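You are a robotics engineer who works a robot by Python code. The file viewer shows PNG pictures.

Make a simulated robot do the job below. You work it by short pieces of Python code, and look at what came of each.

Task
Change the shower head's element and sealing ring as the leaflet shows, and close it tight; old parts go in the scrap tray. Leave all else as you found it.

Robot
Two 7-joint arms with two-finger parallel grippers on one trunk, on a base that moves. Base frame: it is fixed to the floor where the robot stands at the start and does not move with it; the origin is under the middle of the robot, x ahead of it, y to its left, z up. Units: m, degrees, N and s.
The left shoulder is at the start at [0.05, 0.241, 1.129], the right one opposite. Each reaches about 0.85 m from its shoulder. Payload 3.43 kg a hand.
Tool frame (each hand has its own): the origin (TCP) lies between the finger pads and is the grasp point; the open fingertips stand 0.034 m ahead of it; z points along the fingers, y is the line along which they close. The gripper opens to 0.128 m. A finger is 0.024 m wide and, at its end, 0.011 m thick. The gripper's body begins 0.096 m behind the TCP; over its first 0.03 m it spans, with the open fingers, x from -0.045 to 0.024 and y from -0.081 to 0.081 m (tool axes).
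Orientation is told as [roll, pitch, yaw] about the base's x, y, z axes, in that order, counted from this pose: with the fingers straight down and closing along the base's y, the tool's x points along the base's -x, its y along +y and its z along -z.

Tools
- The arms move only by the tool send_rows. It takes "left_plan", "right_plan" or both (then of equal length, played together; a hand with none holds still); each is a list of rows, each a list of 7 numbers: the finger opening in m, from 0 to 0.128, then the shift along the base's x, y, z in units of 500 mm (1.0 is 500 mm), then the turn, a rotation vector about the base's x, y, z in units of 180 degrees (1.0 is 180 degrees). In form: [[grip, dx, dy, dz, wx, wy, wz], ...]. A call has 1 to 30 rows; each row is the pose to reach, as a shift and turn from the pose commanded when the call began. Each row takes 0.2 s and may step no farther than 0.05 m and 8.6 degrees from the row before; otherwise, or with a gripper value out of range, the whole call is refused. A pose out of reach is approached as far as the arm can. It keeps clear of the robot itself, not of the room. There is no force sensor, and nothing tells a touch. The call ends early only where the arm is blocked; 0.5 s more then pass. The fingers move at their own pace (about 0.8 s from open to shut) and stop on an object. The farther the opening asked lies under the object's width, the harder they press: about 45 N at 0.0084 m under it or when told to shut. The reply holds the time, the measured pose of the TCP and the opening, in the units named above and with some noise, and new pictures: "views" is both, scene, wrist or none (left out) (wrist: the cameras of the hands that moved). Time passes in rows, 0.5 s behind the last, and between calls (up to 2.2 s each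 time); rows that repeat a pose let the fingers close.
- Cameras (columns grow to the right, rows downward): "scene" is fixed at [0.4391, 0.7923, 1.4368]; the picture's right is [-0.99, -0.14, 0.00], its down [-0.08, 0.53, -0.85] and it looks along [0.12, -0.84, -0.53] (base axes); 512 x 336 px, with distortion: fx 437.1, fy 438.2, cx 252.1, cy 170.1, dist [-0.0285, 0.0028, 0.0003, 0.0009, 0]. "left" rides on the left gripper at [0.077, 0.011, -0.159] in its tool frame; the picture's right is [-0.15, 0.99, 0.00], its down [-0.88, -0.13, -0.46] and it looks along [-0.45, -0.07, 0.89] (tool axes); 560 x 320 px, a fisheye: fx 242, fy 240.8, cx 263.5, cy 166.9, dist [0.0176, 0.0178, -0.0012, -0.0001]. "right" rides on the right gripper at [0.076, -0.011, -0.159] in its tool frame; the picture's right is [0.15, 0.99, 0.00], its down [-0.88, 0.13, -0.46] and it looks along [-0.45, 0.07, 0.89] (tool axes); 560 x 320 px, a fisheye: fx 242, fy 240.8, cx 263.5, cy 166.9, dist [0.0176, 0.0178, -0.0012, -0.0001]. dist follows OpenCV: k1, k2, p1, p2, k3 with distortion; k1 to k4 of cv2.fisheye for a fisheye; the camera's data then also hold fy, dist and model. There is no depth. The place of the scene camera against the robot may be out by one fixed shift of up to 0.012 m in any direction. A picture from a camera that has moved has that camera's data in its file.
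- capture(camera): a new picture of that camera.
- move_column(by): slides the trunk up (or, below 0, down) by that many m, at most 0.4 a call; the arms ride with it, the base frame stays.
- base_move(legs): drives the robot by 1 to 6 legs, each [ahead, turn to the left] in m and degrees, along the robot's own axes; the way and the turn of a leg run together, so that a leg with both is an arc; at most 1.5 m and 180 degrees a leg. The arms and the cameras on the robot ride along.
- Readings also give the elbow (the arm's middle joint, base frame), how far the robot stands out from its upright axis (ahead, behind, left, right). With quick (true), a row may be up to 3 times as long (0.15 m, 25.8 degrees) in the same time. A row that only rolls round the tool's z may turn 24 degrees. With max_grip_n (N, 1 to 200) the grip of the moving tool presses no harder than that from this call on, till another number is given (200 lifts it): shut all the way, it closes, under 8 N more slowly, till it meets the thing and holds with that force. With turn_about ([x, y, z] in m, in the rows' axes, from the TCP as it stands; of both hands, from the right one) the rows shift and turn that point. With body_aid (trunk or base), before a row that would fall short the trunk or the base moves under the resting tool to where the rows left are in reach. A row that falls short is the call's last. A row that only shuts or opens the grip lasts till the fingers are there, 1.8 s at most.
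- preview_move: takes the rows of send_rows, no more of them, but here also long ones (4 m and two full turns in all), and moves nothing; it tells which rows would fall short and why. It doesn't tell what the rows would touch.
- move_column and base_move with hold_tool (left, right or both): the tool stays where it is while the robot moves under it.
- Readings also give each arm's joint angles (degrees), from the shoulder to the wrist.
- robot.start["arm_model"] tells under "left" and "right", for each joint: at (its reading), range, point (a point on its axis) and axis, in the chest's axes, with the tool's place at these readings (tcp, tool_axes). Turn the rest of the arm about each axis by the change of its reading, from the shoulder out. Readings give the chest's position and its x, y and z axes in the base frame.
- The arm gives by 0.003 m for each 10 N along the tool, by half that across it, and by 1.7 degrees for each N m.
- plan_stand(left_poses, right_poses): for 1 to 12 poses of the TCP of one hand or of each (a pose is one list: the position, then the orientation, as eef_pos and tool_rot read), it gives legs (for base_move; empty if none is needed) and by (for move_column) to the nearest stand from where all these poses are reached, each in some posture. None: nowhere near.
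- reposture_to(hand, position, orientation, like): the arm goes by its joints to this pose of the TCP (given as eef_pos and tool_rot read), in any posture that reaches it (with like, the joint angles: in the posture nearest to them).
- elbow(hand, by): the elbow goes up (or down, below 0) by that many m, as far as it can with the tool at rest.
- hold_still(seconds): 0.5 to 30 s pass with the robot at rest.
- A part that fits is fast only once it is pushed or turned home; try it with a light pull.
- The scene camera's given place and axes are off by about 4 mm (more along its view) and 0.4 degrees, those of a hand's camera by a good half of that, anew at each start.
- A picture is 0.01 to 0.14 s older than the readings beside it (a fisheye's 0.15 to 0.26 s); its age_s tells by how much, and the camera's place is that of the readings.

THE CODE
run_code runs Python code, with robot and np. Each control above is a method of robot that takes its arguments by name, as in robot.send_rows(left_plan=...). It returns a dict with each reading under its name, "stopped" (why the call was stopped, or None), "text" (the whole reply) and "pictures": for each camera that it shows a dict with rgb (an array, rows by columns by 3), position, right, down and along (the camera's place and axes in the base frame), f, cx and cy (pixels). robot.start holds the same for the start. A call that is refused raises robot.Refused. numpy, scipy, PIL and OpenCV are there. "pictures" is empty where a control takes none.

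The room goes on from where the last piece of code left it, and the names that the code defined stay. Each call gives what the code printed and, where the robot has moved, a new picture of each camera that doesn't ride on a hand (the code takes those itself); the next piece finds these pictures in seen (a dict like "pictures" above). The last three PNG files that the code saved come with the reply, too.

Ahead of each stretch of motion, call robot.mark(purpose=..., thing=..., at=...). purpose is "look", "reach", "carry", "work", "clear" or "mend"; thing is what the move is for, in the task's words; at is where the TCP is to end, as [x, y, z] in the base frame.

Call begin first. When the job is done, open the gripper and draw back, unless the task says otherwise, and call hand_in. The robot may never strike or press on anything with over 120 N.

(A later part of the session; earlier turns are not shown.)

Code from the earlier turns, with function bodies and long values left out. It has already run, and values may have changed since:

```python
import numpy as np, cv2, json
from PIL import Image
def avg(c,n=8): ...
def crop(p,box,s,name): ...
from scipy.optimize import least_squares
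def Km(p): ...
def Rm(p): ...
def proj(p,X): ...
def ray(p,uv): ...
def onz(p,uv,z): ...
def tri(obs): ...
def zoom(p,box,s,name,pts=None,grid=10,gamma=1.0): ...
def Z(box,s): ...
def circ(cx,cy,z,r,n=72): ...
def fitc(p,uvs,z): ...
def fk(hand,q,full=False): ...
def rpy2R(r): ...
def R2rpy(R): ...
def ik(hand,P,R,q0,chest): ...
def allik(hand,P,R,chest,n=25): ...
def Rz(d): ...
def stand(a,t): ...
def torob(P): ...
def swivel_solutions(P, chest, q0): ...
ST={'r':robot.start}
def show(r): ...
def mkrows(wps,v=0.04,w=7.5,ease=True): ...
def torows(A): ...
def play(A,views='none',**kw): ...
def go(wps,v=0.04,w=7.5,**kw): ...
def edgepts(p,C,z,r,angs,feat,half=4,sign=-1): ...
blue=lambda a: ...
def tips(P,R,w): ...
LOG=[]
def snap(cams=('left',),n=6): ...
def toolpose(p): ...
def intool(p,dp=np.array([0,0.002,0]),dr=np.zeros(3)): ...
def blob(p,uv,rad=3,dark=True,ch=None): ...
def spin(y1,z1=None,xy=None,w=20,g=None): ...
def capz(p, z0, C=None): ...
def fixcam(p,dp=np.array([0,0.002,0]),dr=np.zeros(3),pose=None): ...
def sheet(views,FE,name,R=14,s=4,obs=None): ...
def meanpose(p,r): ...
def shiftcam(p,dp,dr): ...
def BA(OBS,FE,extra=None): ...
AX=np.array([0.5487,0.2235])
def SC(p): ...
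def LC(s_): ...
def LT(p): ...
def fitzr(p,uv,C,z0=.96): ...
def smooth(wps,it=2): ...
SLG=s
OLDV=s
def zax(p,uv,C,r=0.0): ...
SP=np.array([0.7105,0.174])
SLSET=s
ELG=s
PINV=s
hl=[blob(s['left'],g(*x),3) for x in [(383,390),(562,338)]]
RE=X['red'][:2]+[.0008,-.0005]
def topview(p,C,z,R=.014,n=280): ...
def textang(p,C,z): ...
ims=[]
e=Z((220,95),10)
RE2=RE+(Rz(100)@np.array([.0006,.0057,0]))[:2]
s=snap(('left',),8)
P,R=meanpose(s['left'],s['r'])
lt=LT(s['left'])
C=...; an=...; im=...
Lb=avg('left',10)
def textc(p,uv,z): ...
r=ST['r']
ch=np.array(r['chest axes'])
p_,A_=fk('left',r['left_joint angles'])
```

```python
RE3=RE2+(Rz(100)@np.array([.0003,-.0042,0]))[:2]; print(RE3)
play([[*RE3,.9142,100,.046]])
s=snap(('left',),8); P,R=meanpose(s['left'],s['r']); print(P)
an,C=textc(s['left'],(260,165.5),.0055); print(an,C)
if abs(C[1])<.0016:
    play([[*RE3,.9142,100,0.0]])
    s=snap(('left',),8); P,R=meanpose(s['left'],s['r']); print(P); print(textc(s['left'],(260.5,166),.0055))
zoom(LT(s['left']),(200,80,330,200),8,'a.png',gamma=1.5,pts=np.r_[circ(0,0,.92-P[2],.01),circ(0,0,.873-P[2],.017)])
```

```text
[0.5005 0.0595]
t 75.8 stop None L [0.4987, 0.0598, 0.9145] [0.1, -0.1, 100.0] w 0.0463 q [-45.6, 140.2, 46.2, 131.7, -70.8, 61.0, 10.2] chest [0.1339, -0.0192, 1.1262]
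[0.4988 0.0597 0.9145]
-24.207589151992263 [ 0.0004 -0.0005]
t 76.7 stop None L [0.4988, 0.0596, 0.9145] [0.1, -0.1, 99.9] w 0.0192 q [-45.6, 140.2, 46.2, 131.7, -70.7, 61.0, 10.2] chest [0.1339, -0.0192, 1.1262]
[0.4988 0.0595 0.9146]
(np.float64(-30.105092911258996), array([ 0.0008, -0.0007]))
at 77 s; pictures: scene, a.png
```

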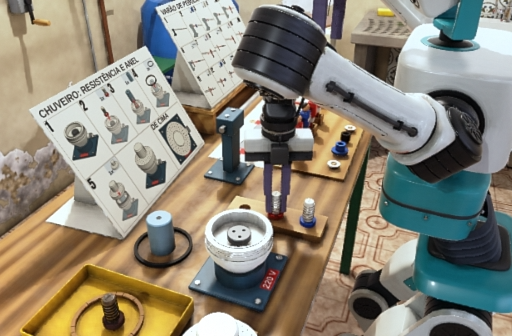

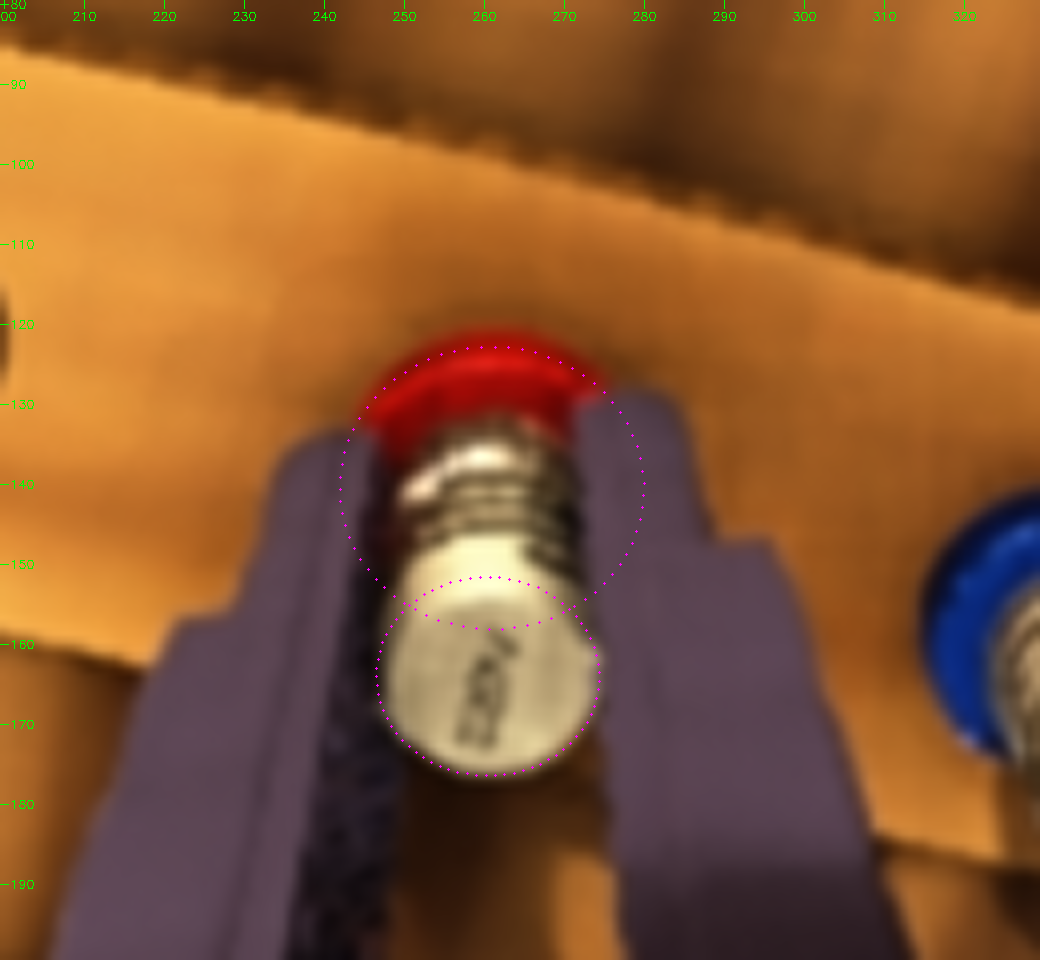

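```python
NEWG=s
HC=np.array([0.5497,0.2228])
robot.mark(purpose='carry',thing='new element to the socket',at=[*AX,1.0])
A=mkrows(smooth([([*RE3,1.02],100,0),([.515,.11,1.065],100,0),([*HC,1.07],100,0),([*HC,1.04],100,0)]),v=.035)
A=np.r_[[[*RE3,.919,100,0]],A]
print(A.round(3)); play(A)
s=snap(('left','scene','right'),16); P,R=meanpose(s['left'],s['r']); print(P)
zoom(SC(s['scene']),(210,170,270,255),12,'c.png',gamma=1)
zoom(LT(s['left']),(225,90,300,185),11,'a.png',gamma=1)
zoom(s['right'],(410,115,490,185),13,'b.png',gamma=1)
```

```text
[[  0.5     0.059   0.919 100.      0.   ]
 [  0.5     0.059   0.929 100.      0.   ]
 [  0.5     0.059   0.957 100.      0.   ]
 [  0.501   0.061   0.99  100.      0.   ]
 [  0.503   0.069   1.021 100.      0.   ]
 [  0.509   0.089   1.046 100.      0.   ]
 [  0.517   0.117   1.06  100.      0.   ]
 [  0.527   0.148   1.066 100.      0.   ]
 [  0.536   0.179   1.068 100.      0.   ]
 [  0.546   0.21    1.065 100.      0.   ]
 [  0.55    0.223   1.05  100.      0.   ]
 [  0.55    0.223   1.04  100.      0.   ]]
t 79.6 stop None L [0.5515, 0.2243, 1.0402] [0.1, -0.1, 99.9] w 0.0192 q [-22.5, 106.4, 45.1, 120.8, -65.6, 100.2, -21.2] chest [0.132, -0.0194, 1.1279]
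[0.5513 0.2239 1.041 ]
at 80 s; pictures: scene, c.png, a.png, b.png
```

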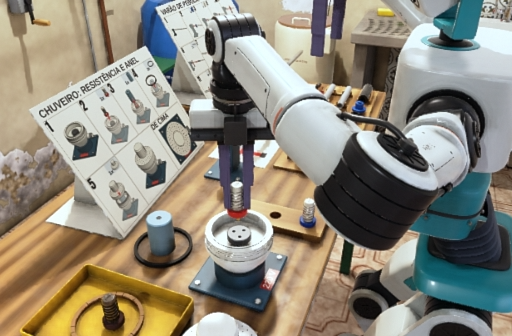

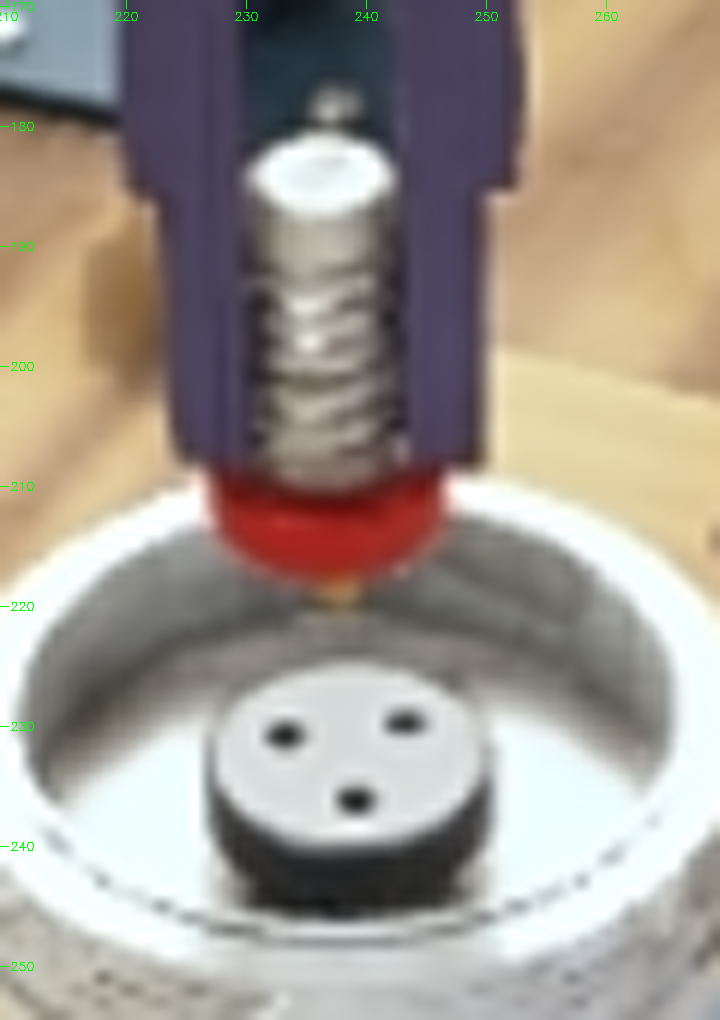

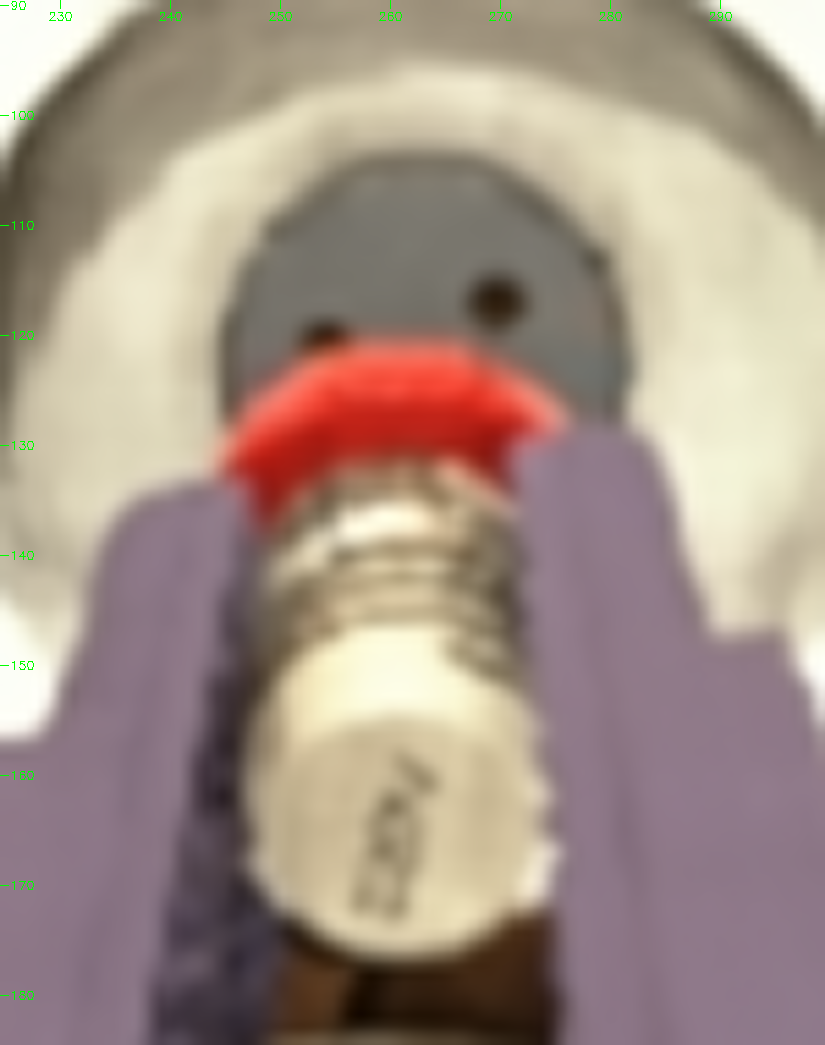

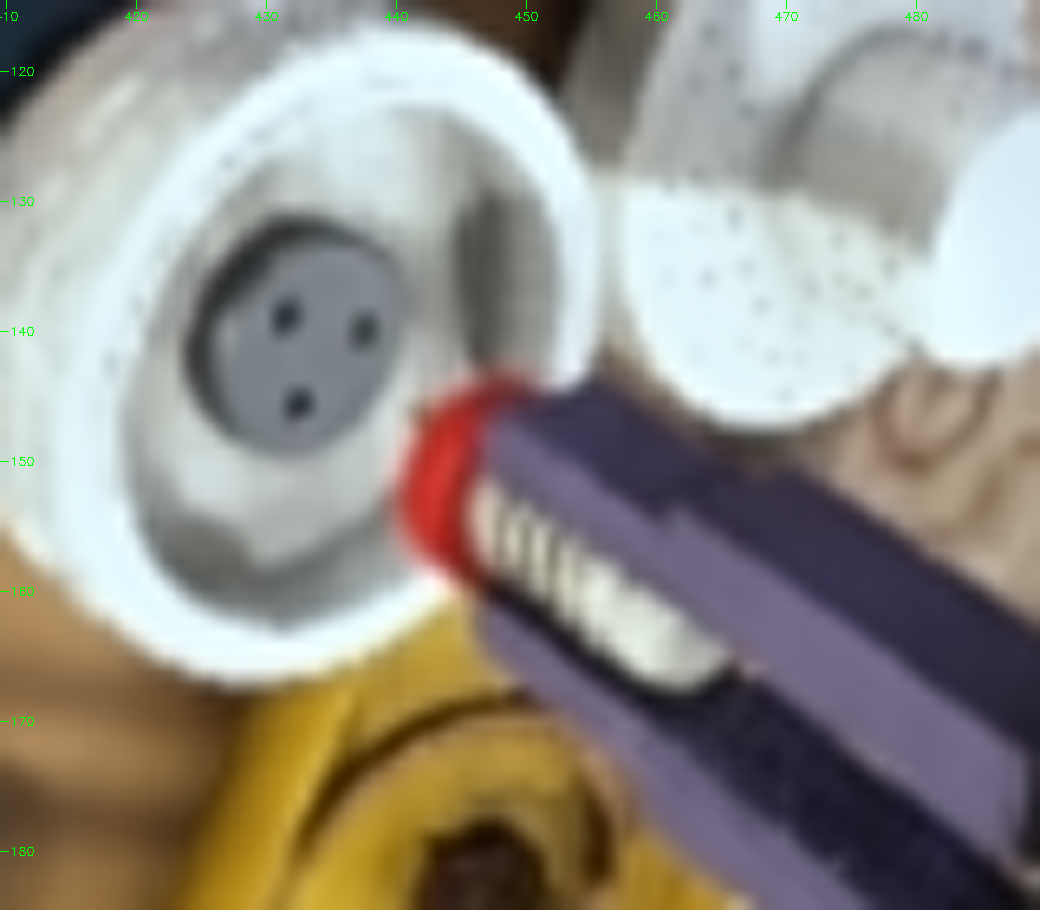

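```python
def fitfix(p,uv,z,r):
    Xp=onz(p,uv,z)[:,:2]; f=least_squares(lambda c_:np.linalg.norm(Xp-c_,axis=1)-r,[0,0]); return f.x,np.std(f.fun).round(4)
red=lambda a:(a[...,0]-a[...,1])/(a[...,0]+a[...,1]+30)*100
def collar(v,z=-.0495):
    l=LT(v['left']); uv=edgepts(l,[0,0],z,.017,np.r_[145:221:5],red,4); return fitfix(l,uv,z,.017),uv
trayv=[x for x in LOG if abs(x['cmd']['p'][0]-.728)<1e-4][0]
for nm,v in [('ELG',ELG),('PIN',PINV),('tray',trayv),('newg',NEWG),('now',s)]: print(nm,collar(v)[0])
def socket_tool(v):
    P,R=meanpose(v['left'],v['r']); l=LT(v['left']); z=.948-P[2]
    return l,z,P
l,z,P=socket_tool(s)
h=blob(s['left'],(269.5,116.7),3); Hh=onz(l,h,z)[0,:2]; ang=np.radians(227.3-100); print('hole',Hh,'centre',Hh-.0102*np.array([np.cos(ang),np.sin(ang)]))
l2,z2,P2=socket_tool(PINV); Hh=onz(l2,hl,z2)[:,:2]; print('PINV',[Hh[i]-.0102*np.array([np.cos(np.radians(a_-100)),np.sin(np.radians(a_-100))]) for i,a_ in enumerate([-12.7,227.3])],P2)
gray=lambda a:a.mean(2)
def rimc(v,z0=.9585,r=.0455,angs=np.r_[110:251:7]):
    P,R=meanpose(v['left'],v['r']); l=LT(v['left']); uv=edgepts(l,[0,0],z0-P[2],r,angs,gray,4,+1); return fitc(l,uv,z0-P[2])
def sockc(v,angs=np.r_[125:236:7]):
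    P,R=meanpose(v['left'],v['r']); l=LT(v['left']); uv=edgepts(l,[0,0],.936-P[2],.0205,angs,gray,4,+1); return fitfix(l,uv,.936-P[2],.0205)
for nm,v in [('ELG',ELG),('PIN',PINV),('now',s)]: print(nm,rimc(v),sockc(v))
# scene: in-hand heights
sc=SC(s['scene']); e=Z((210,170),12); Cp=np.array([.5513,.2239])
print('top',zax(sc,e(321,174),Cp)-P[2],'collar bottom',zax(sc,e(328,582),Cp,.017)-P[2],'old',1.0804-1.0739,1.026-1.0739)
```

```text
ELG (array([0.0023, 0.    ]), np.float64(0.0003))
PIN (array([0.0021, 0.0006]), np.float64(0.0002))
tray (array([0.0022, 0.0002]), np.float64(0.0001))
newg (array([0.001 , 0.0002]), np.float64(0.0001))
now (array([-0.0002,  0.0007]), np.float64(0.0013))
hole [-0.0069  0.0101] centre [-0.0007  0.002 ]
PINV [array([0.0002, 0.0007]), array([0.    , 0.0004])] [0.5478 0.2237 1.0739]
ELG (array([0.0006, 0.0003]), np.float64(0.046118867675149194), np.float64(0.00013964666022027702)) (array([0.0016, 0.0004]), np.float64(0.0001))
PIN (array([-0.0018,  0.001 ]), np.float64(0.044627002521288796), np.float64(0.00026809013274007475)) (array([0.0003, 0.0004]), np.float64(0.0002))
now (array([-0.0025,  0.0023]), np.float64(0.045106460289057994), np.float64(0.0004250186077850092)) (array([-0.0005,  0.0019]), np.float64(0.0002))
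top 0.006441278773465564 collar bottom -0.048762756475599245 old 0.00649999999999995 -0.047900000000000054
at 80 s; pictures: none, as the robot has not moved
```

```python
HC=HC+np.array([-.0013,-.0011])
go([([*HC,1.014],100,0.0)],v=.012)
s=snap(('left','scene'),16); P,R=meanpose(s['left'],s['r']); print(P)
print('collar',collar(s)[0],'socket',sockc(s),'rim',rimc(s))
zoom(SC(s['scene']),(215,195,265,250),16,'c.png',gamma=1)
zoom(LT(s['left']),(225,90,300,185),11,'a.png',gamma=1)
```

```text
t 81.0 stop None L [0.5491, 0.2216, 1.0138] [0.1, -0.1, 99.9] w 0.0192 q [-24.1, 104.7, 42.8, 123.6, -68.8, 97.1, -20.4] chest [0.1321, -0.0193, 1.1279]
[0.5487 0.2219 1.0132]
collar (array([0.0006, 0.0017]), np.float64(0.0018)) socket (array([0.0007, 0.0006]), np.float64(0.0002)) rim (array([-0.0004,  0.0006]), np.float64(0.04562328309709609), np.float64(0.00011771100502571322))
at 81 s; pictures: scene, c.png, a.png
```

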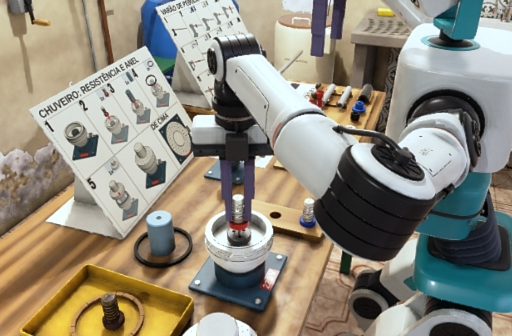

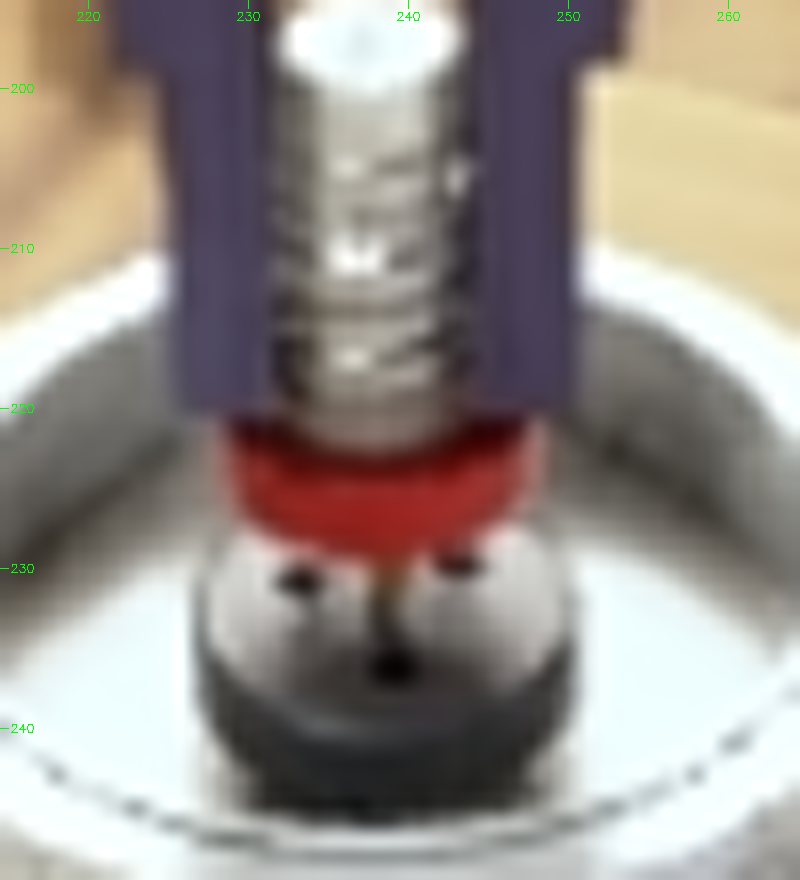

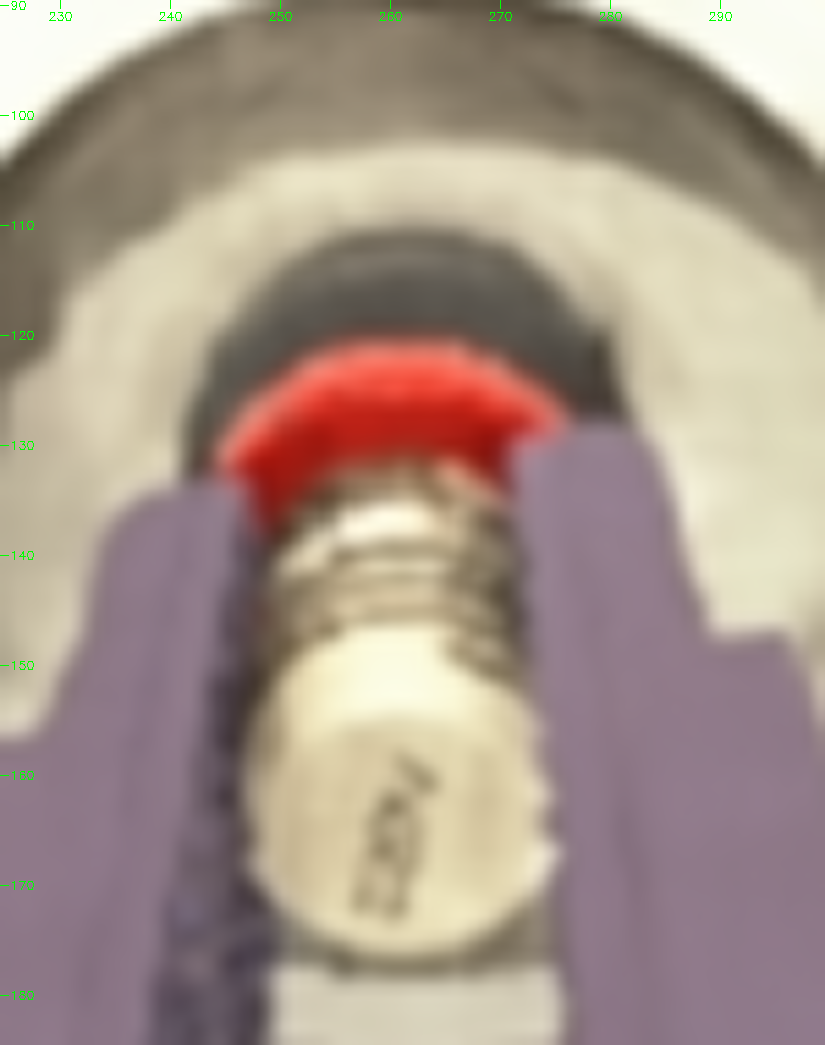

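```python
HC=HC+np.array([-.0003,0.0001])
robot.mark(purpose='work',thing='push the new element home',at=[*AX,0.998])
play([[*HC,z,100,0.0] for z in [1.012,1.009,1.006,1.003,1.000,0.9975]])
s=snap(('left','scene'),12); P,R=meanpose(s['left'],s['r']); print(P)
print('socket',sockc(s),'rim',rimc(s))
zoom(SC(s['scene']),(215,195,265,250),16,'c.png',gamma=1)
zoom(SC(ELG['scene']),(215,195,265,250),16,'b.png',gamma=1)
zoom(LT(s['left']),(225,90,300,185),11,'a.png',gamma=1)
```

```text
t 82.4 stop None L [0.5477, 0.2228, 0.9977] [-0.3, -0.3, 100.1] w 0.0192 q [-25.1, 103.7, 41.4, 125.3, -71.2, 95.4, -19.8] chest [0.132, -0.0191, 1.1279]
[0.5484 0.2224 0.9975]
socket (array([-0.0001, -0.0001]), np.float64(0.0001)) rim (array([-0.0009, -0.0001]), np.float64(0.04586925320855478), np.float64(0.00014112398822644265))
at 82 s; pictures: scene, c.png, b.png, a.png
```

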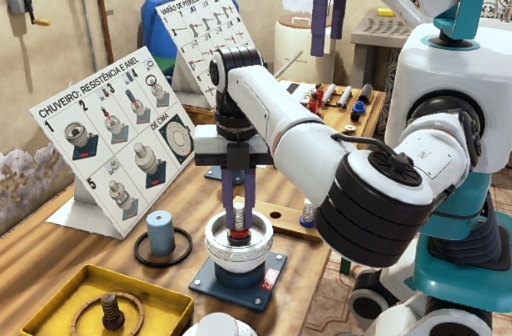

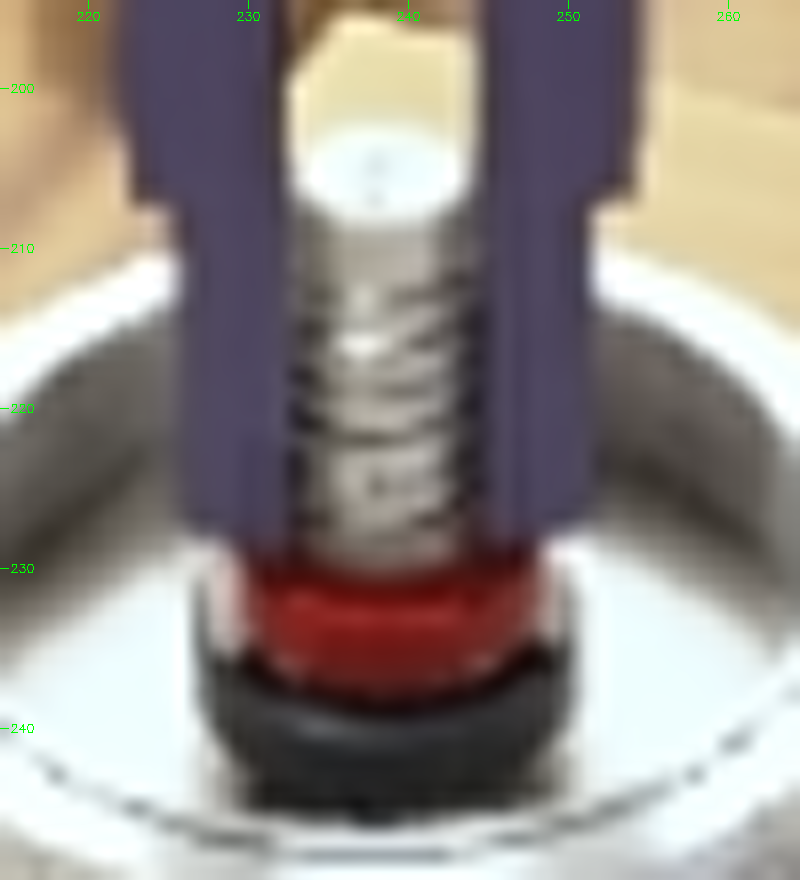

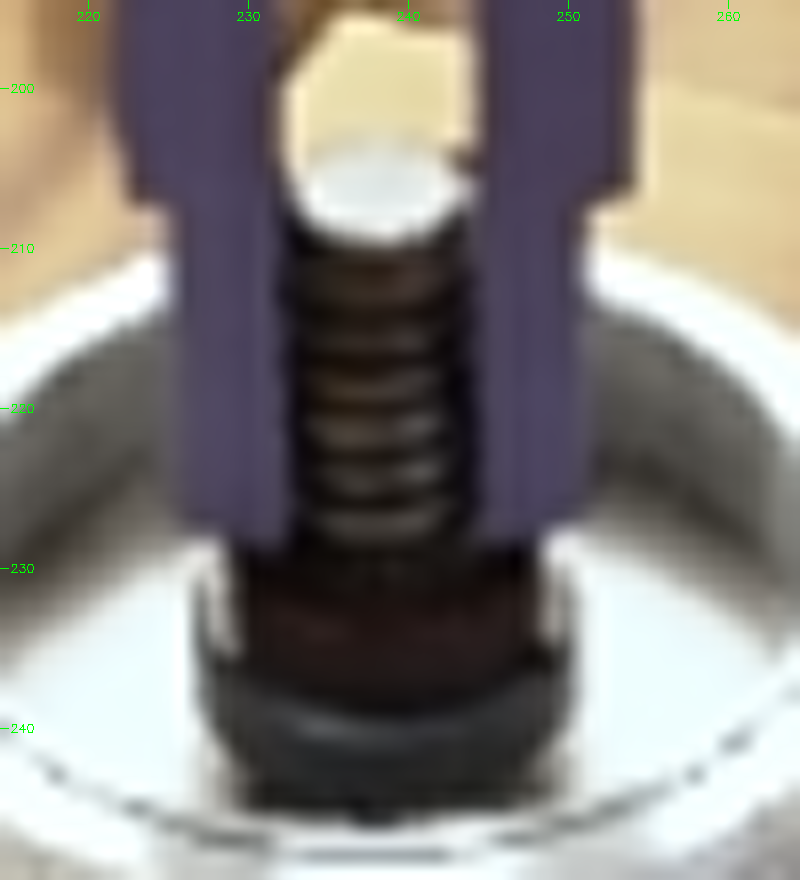

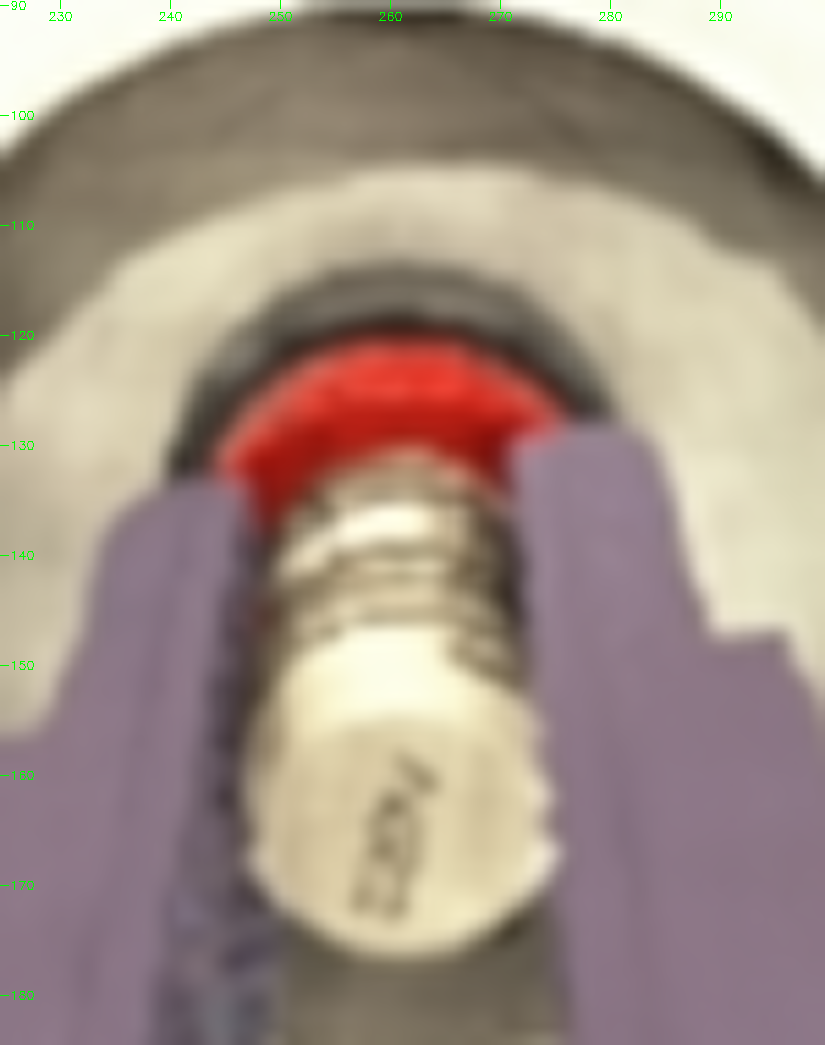

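```python
play([[*HC,z,100,0.0] for z in [0.995,0.992,0.989]])
s=snap(('left','scene'),12); P,R=meanpose(s['left'],s['r']); print(P); PUSH=s
def topv(v):
    a=v['scene']['rgb'][196:216,236:241].mean((1,2)); return a.round()
print(topv(LOG[-2])); print(topv(s)); print(topv(ELG))
print('socket',sockc(s),'rim',rimc(s),textc(s['left'],(260.5,166),.0055))
zoom(SC(s['scene']),(215,195,265,250),16,'c.png',gamma=1)
```

```text
t 83.2 stop None L [0.5478, 0.2229, 0.9953] [-0.1, -0.2, 100.0] w 0.0192 q [-25.4, 103.6, 41.1, 125.0, -71.5, 95.1, -20.2] chest [0.1333, -0.0183, 1.1287]
[0.5479 0.2235 0.9962]
[196. 217. 212. 210. 209. 210. 221. 246. 246. 244. 247. 245. 229. 181. 166. 168. 168. 158. 164. 173.]
[196. 217. 211. 210. 208. 209. 211. 223. 245. 248. 248. 249. 250. 237. 195. 183. 174. 175. 170. 157.]
[196. 217. 212. 209. 208. 208. 210. 207. 213. 227. 229. 233. 238. 193.  83.  41.  43.  46.  27.  33.]
socket (array([0.0002, 0.0008]), np.float64(0.0008)) rim (array([-0.0007,  0.0002]), np.float64(0.04611362500295215), np.float64(0.00011516022857568116)) (np.float64(-31.92428866575777), array([ 0.001, -0.001]))
at 83 s; pictures: scene, c.png
```

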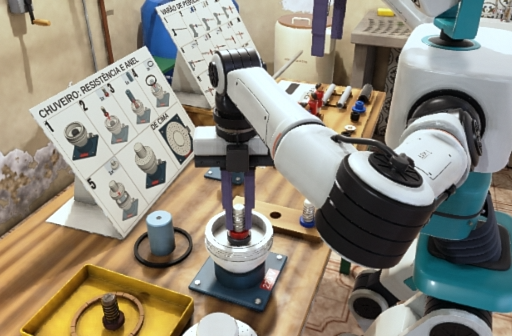

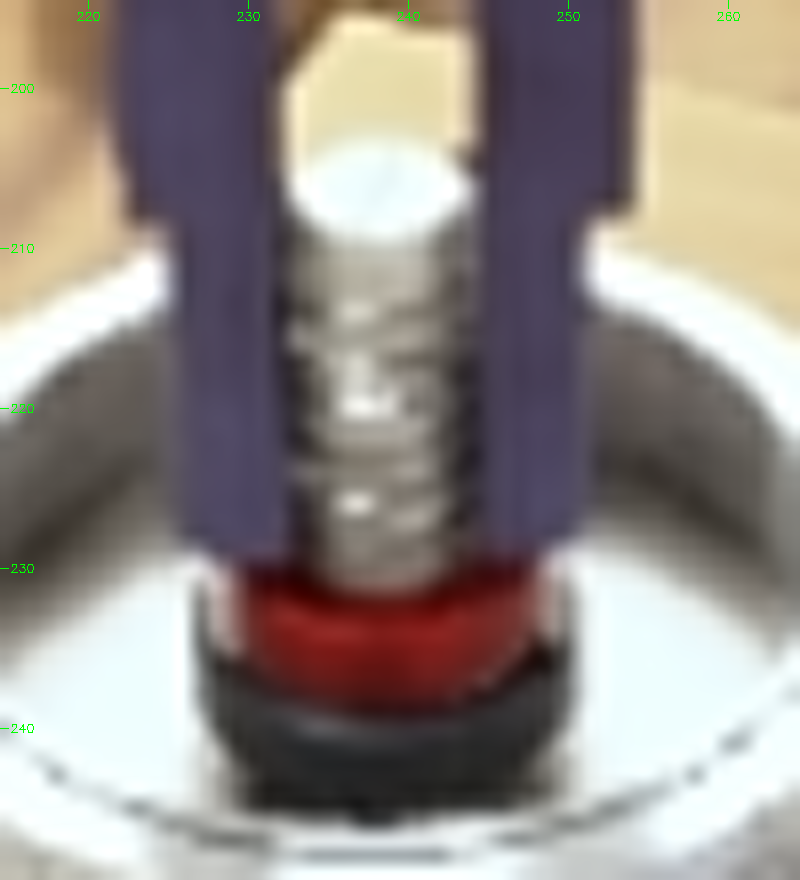

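```python
play([[*HC,z,100,0.0] for z in [0.994,0.9982]])
s=snap(('left','scene'),16); P,R=meanpose(s['left'],s['r']); print(P)
print(topv(PUSH)); print(topv(s))
zoom(SC(s['scene']),(215,195,265,250),16,'c.png',gamma=1)
```

```text
t 83.9 stop None L [0.5479, 0.2229, 0.9953] [-0.1, -0.2, 100.0] w 0.0192 q [-24.9, 103.5, 41.0, 125.2, -71.3, 95.4, -20.1] chest [0.1337, -0.0197, 1.1277]
[0.548  0.2235 0.9962]
[196. 217. 211. 210. 208. 209. 211. 223. 245. 248. 248. 249. 250. 237. 195. 183. 174. 175. 170. 157.]
[196. 217. 212. 210. 208. 209. 211. 223. 244. 248. 248. 250. 251. 237. 196. 182. 173. 174. 170. 157.]
at 84 s; pictures: scene, c.png
```

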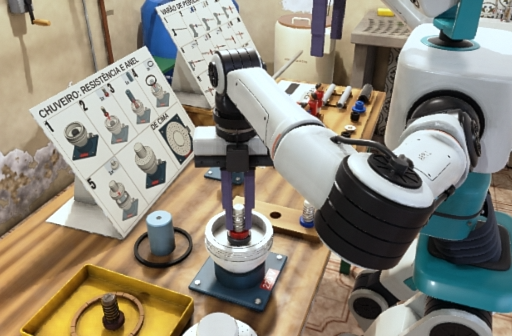

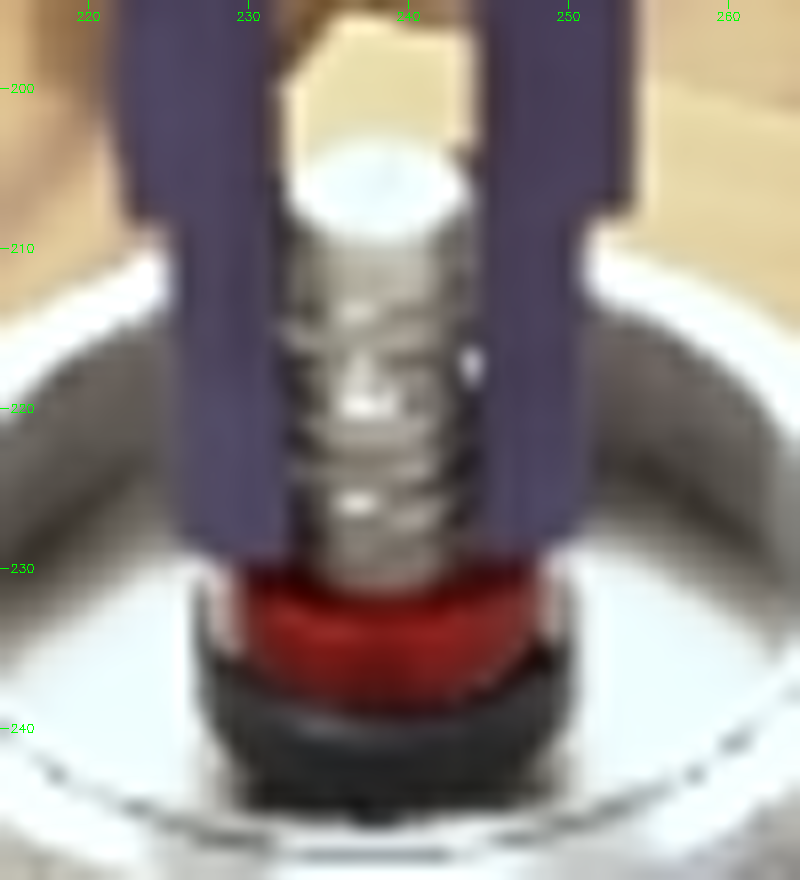

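```python
robot.mark(purpose='clear',thing='new element',at=[*AX,1.06])
play([[*HC,.996,100,0],[*HC,.996,100,.05]])
robot.mark(purpose='reach',thing='sleeve',at=[*SP,0.919])
A=mkrows(smooth([([*HC,1.075],100,.08),([.63,.2,1.075],100,.08),([*SP,1.02],100,.08),([*SP,.9195],100,.08)]),v=.04)
A[:,4]=np.where(np.arange(len(A))>=2,.08,.05)
print(A.round(3)); play(A)
s=snap(('left','scene'),8); P,R=meanpose(s['left'],s['r']); print(P)
def sleeve_off(v,z=.006): return onz(LT(v['left']),blob(v['left'],blob(v['left'],(261,165),12),10),z)[0]
print(sleeve_off(s),sleeve_off(SLG),sleeve_off(SLSET))
zoom(LT(s['left']),(170,60,350,210),6,'a.png')
zoom(SC(s['scene']),(130,170,300,280),8,'c.png')
```

```text
t 84.8 stop None L [0.5473, 0.2213, 0.9948] [-0.1, -0.1, 100.0] w 0.0503 q [-25.1, 103.6, 40.8, 125.5, -71.3, 94.9, -19.8] chest [0.1332, -0.02, 1.1281]
[[  0.548   0.222   1.012 100.      0.05 ]
 [  0.549   0.222   1.043 100.      0.05 ]
 [  0.568   0.217   1.071 100.      0.08 ]
 [  0.603   0.207   1.074 100.      0.08 ]
 [  0.637   0.197   1.066 100.      0.08 ]
 [  0.668   0.188   1.049 100.      0.08 ]
 [  0.694   0.179   1.026 100.      0.08 ]
 [  0.708   0.175   0.992 100.      0.08 ]
 [  0.71    0.174   0.956 100.      0.08 ]
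 [  0.71    0.174   0.93  100.      0.08 ]
 [  0.71    0.174   0.92  100.      0.08 ]]
t 87.5 stop None L [0.7077, 0.1734, 0.9196] [-0.1, -0.1, 100.0] w 0.0799 q [-55.7, 130.3, 44.2, 90.4, -67.8, 72.9, -34.9] chest [0.1334, -0.0205, 1.1283]
[0.7068 0.1736 0.9201]
[-0.     -0.0033  0.006 ] [0.0007 0.0003 0.006 ] [0.0008 0.0003 0.006 ]
at 87 s; pictures: scene, a.png, c.png
```

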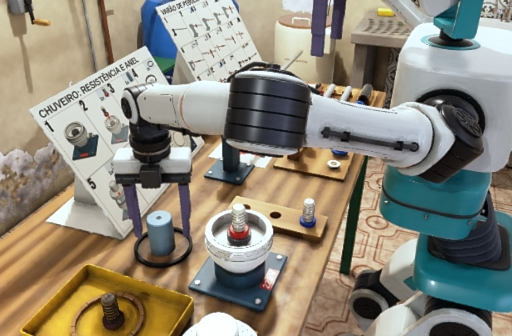

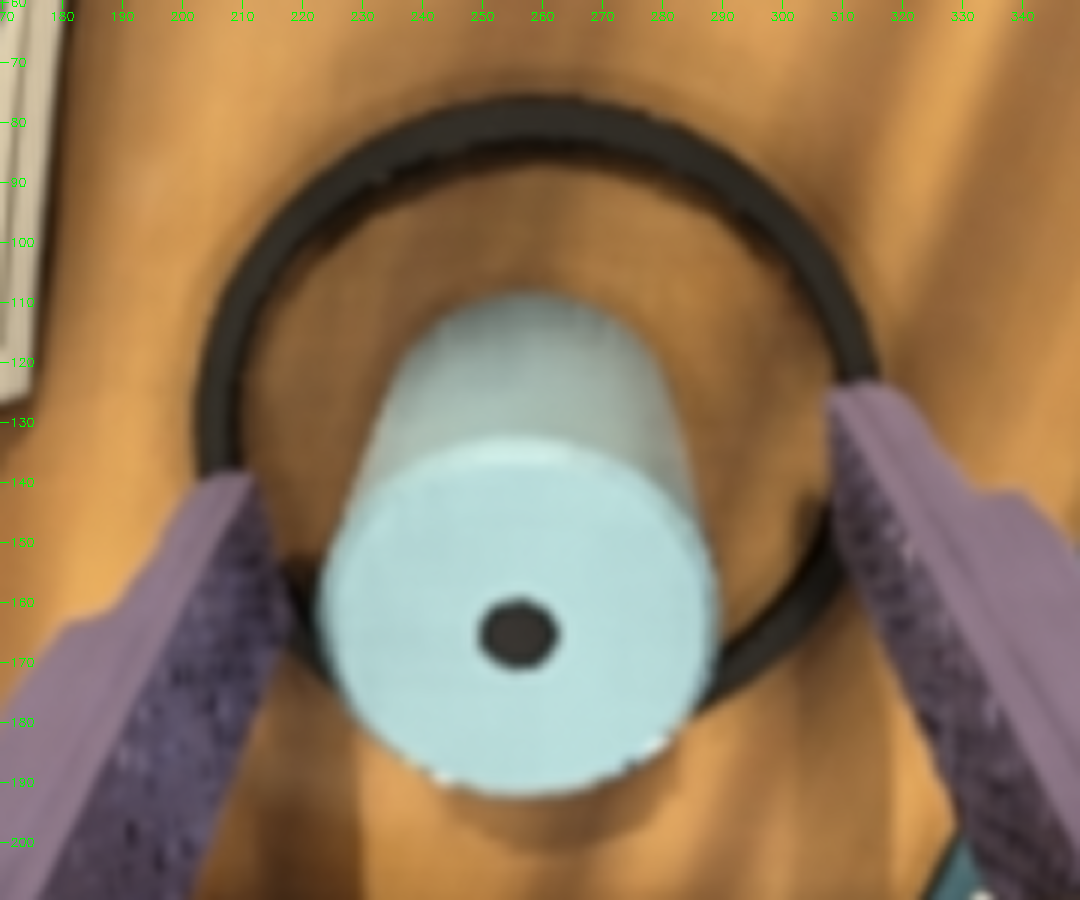

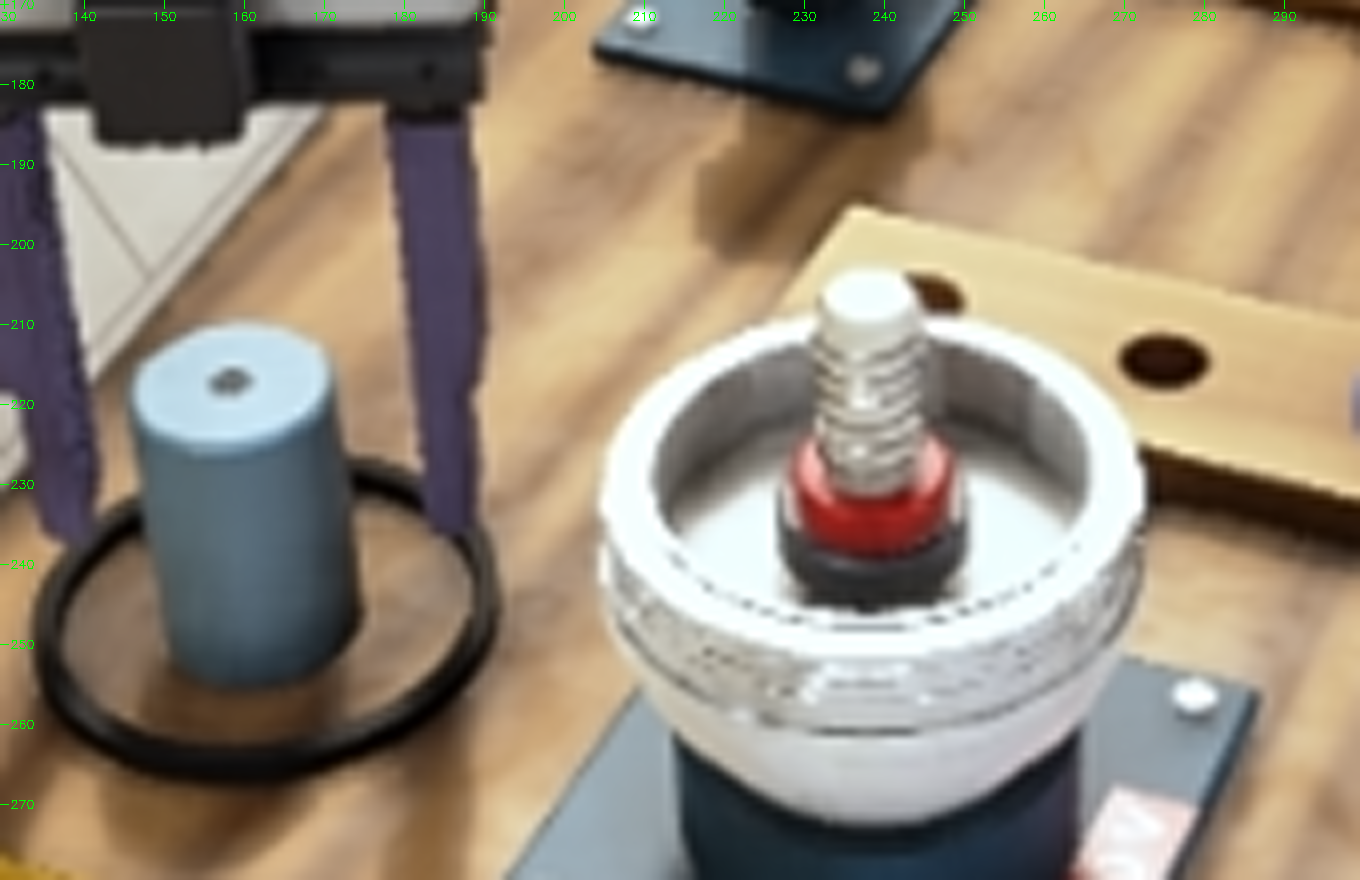

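```python
SP2=SP+(Rz(100)@np.array([-.0003,-.0034,0]))[:2]
play([[*SP2,.919,100,.08],[*SP2,.919,100,0.0]],max_grip_n=35)
s=snap(('left',),6); print(sleeve_off(s))
HC=np.array([0.5490,0.2228])
robot.mark(purpose='carry',thing='sleeve over the new element',at=[*AX,1.004])
A=mkrows(smooth([([*SP2,1.04],100,0),([.64,.195,1.105],100,0),([*HC,1.11],100,0),([*HC,1.08],100,0)]),v=.04)
A=np.r_[[[*SP2,.924,100,0]],A]
print(A.round(3)); play(A)
s=snap(('left','scene'),10); P,R=meanpose(s['left'],s['r']); print(P)
print('sleeve',sleeve_off(s),'rim',rimc(s))
print('ref SLG',rimc(SLG),'ref OLDV',rimc(OLDV),meanpose(OLDV['left'],OLDV['r'])[0])
zoom(SC(s['scene']),(190,150,290,280),8,'c.png')
zoom(LT(s['left']),(190,60,330,200),7,'a.png')
```

```text
t 89.3 stop None L [0.7115, 0.1723, 0.9186] [0.0, -0.1, 100.0] w 0.0476 q [-56.2, 130.9, 44.4, 89.1, -67.4, 72.9, -35.6] chest [0.1334, -0.0204, 1.1283]
[0.0018 0.0003 0.006 ]
[[  0.714   0.174   0.924 100.      0.   ]
 [  0.714   0.174   0.935 100.      0.   ]
 [  0.714   0.174   0.965 100.      0.   ]
 [  0.712   0.175   1.    100.      0.   ]
 [  0.704   0.177   1.034 100.      0.   ]
 [  0.687   0.182   1.064 100.      0.   ]
 [  0.66    0.189   1.086 100.      0.   ]
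 [  0.63    0.198   1.101 100.      0.   ]
 [  0.597   0.208   1.107 100.      0.   ]
 [  0.563   0.219   1.106 100.      0.   ]
 [  0.549   0.223   1.091 100.      0.   ]
 [  0.549   0.223   1.08  100.      0.   ]]
t 92.2 stop None L [0.5487, 0.2221, 1.0808] [0.0, -0.2, 100.0] w 0.0476 q [-18.2, 110.2, 45.7, 116.7, -60.4, 103.3, -22.2] chest [0.1334, -0.0204, 1.1285]
[0.5484 0.2228 1.0811]
sleeve [0.0018 0.0003 0.006 ] rim (array([-0.0012,  0.0002]), np.float64(0.04567422203156786), np.float64(0.00012700605506153255))
ref SLG (array([ 0.0003, -0.0003]), np.float64(0.04630837142731045), np.float64(0.0001845110699966336)) ref OLDV (array([ 0.0004, -0.0009]), np.float64(0.046107952163677926), np.float64(0.00014054222883114637)) [0.5468 0.2218 1.1004]
at 92 s; pictures: scene, c.png, a.png
```

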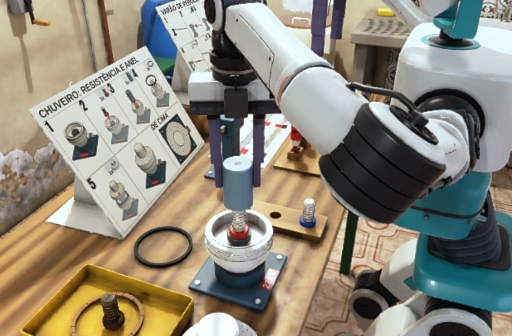

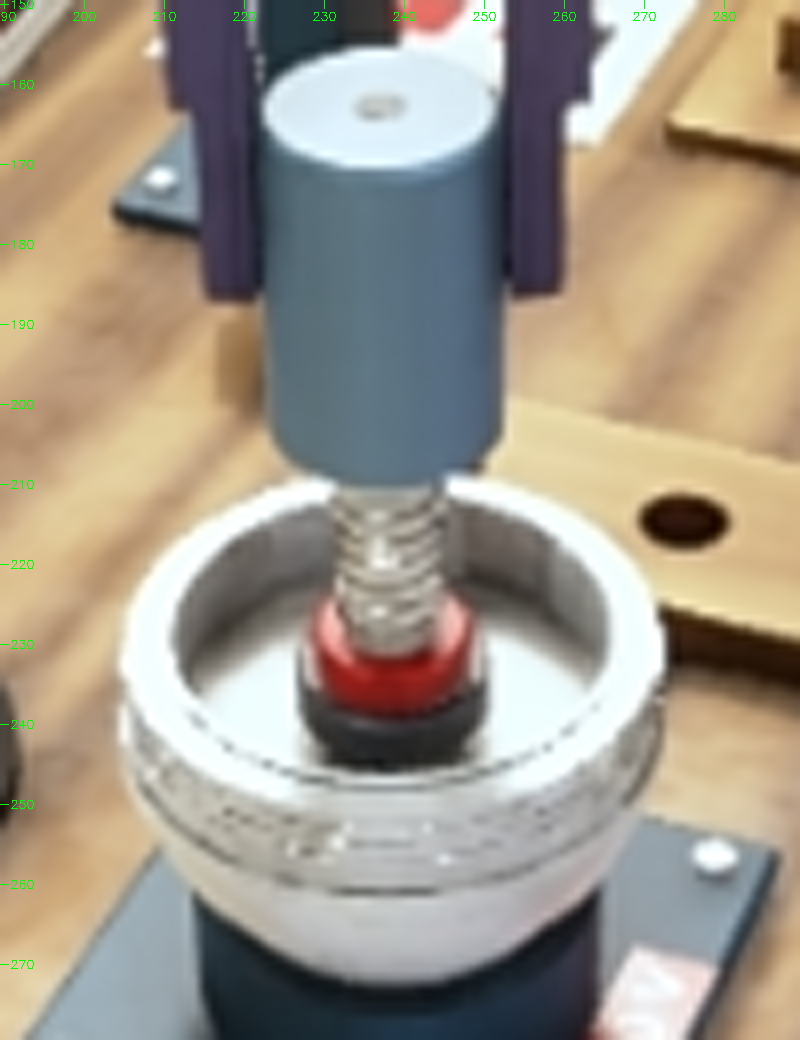

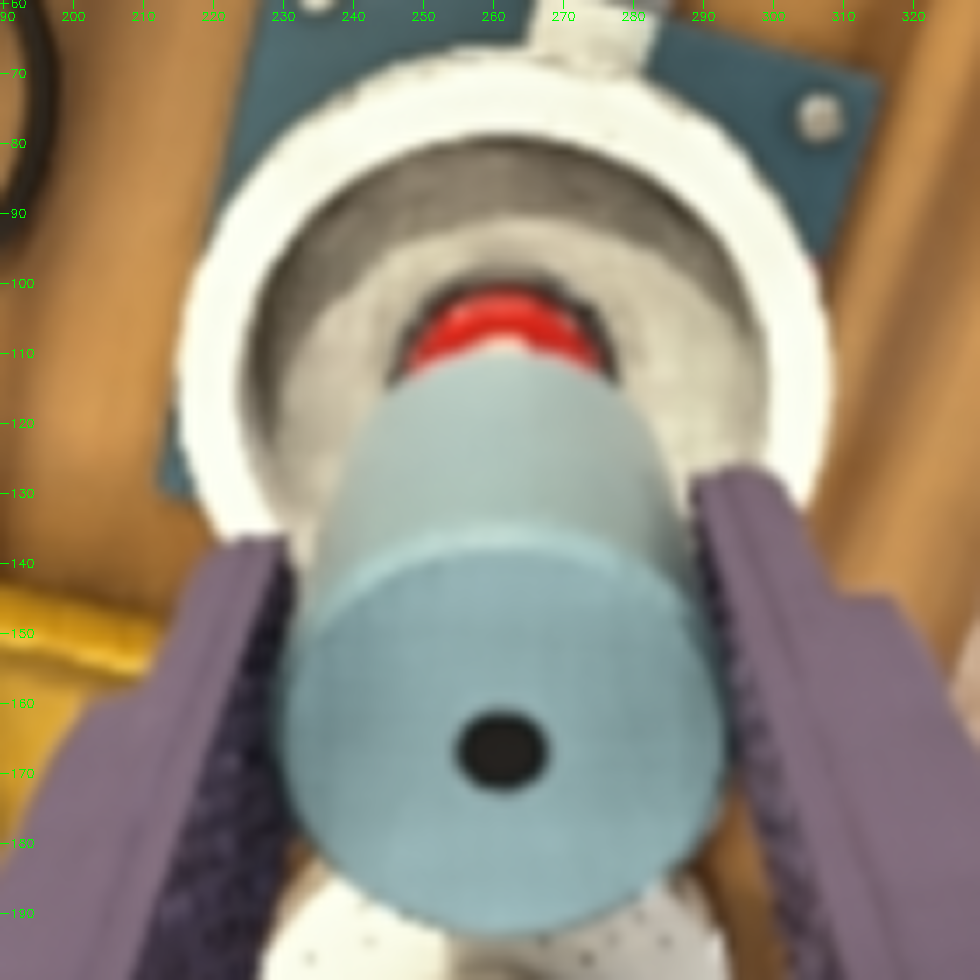

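```python
def rimf(v,z0=.9585,r=.0461,angs=np.r_[110:251:7]):
    P,R=meanpose(v['left'],v['r']); l=LT(v['left']); uv=edgepts(l,[0,0],z0-P[2],r,angs,gray,4,+1); return fitfix(l,uv,z0-P[2],r)[0]
print(rimf(s),rimf(SLG),rimf(ELG),rimf(PUSH))
dlt=rimf(s)-(sleeve_off(s)[:2]-[.0006,.0002]); print(dlt)
HC=HC+(Rz(100)@np.r_[dlt,0])[:2]; print(HC)
go([([*HC,1.06],100,0),([*HC,1.0235],100,0.0)],v=.016)
s=snap(('left','scene'),10); P,R=meanpose(s['left'],s['r']); print(P)
print('sleeve',sleeve_off(s),'rim',rimf(s))
zoom(SC(s['scene']),(205,185,275,260),13,'c.png')
zoom(LT(s['left']),(190,60,330,200),7,'a.png')
```

```text
[-0.0006  0.0002] [ 0.     -0.0003] [0.0006 0.0003] [-0.0007  0.0002]
[-0.0018  0.0001]
[0.5493 0.221 ]
t 93.7 stop None L [0.5475, 0.221, 1.0225] [0.0, 0.0, 100.1] w 0.0476 q [-21.3, 105.8, 40.9, 123.0, -67.3, 97.1, -20.7] chest [0.1334, -0.0203, 1.1285]
[0.5486 0.2214 1.0227]
sleeve [0.0018 0.0003 0.006 ] rim [ 0.0013 -0.    ]
at 94 s; pictures: scene, c.png, a.png
```

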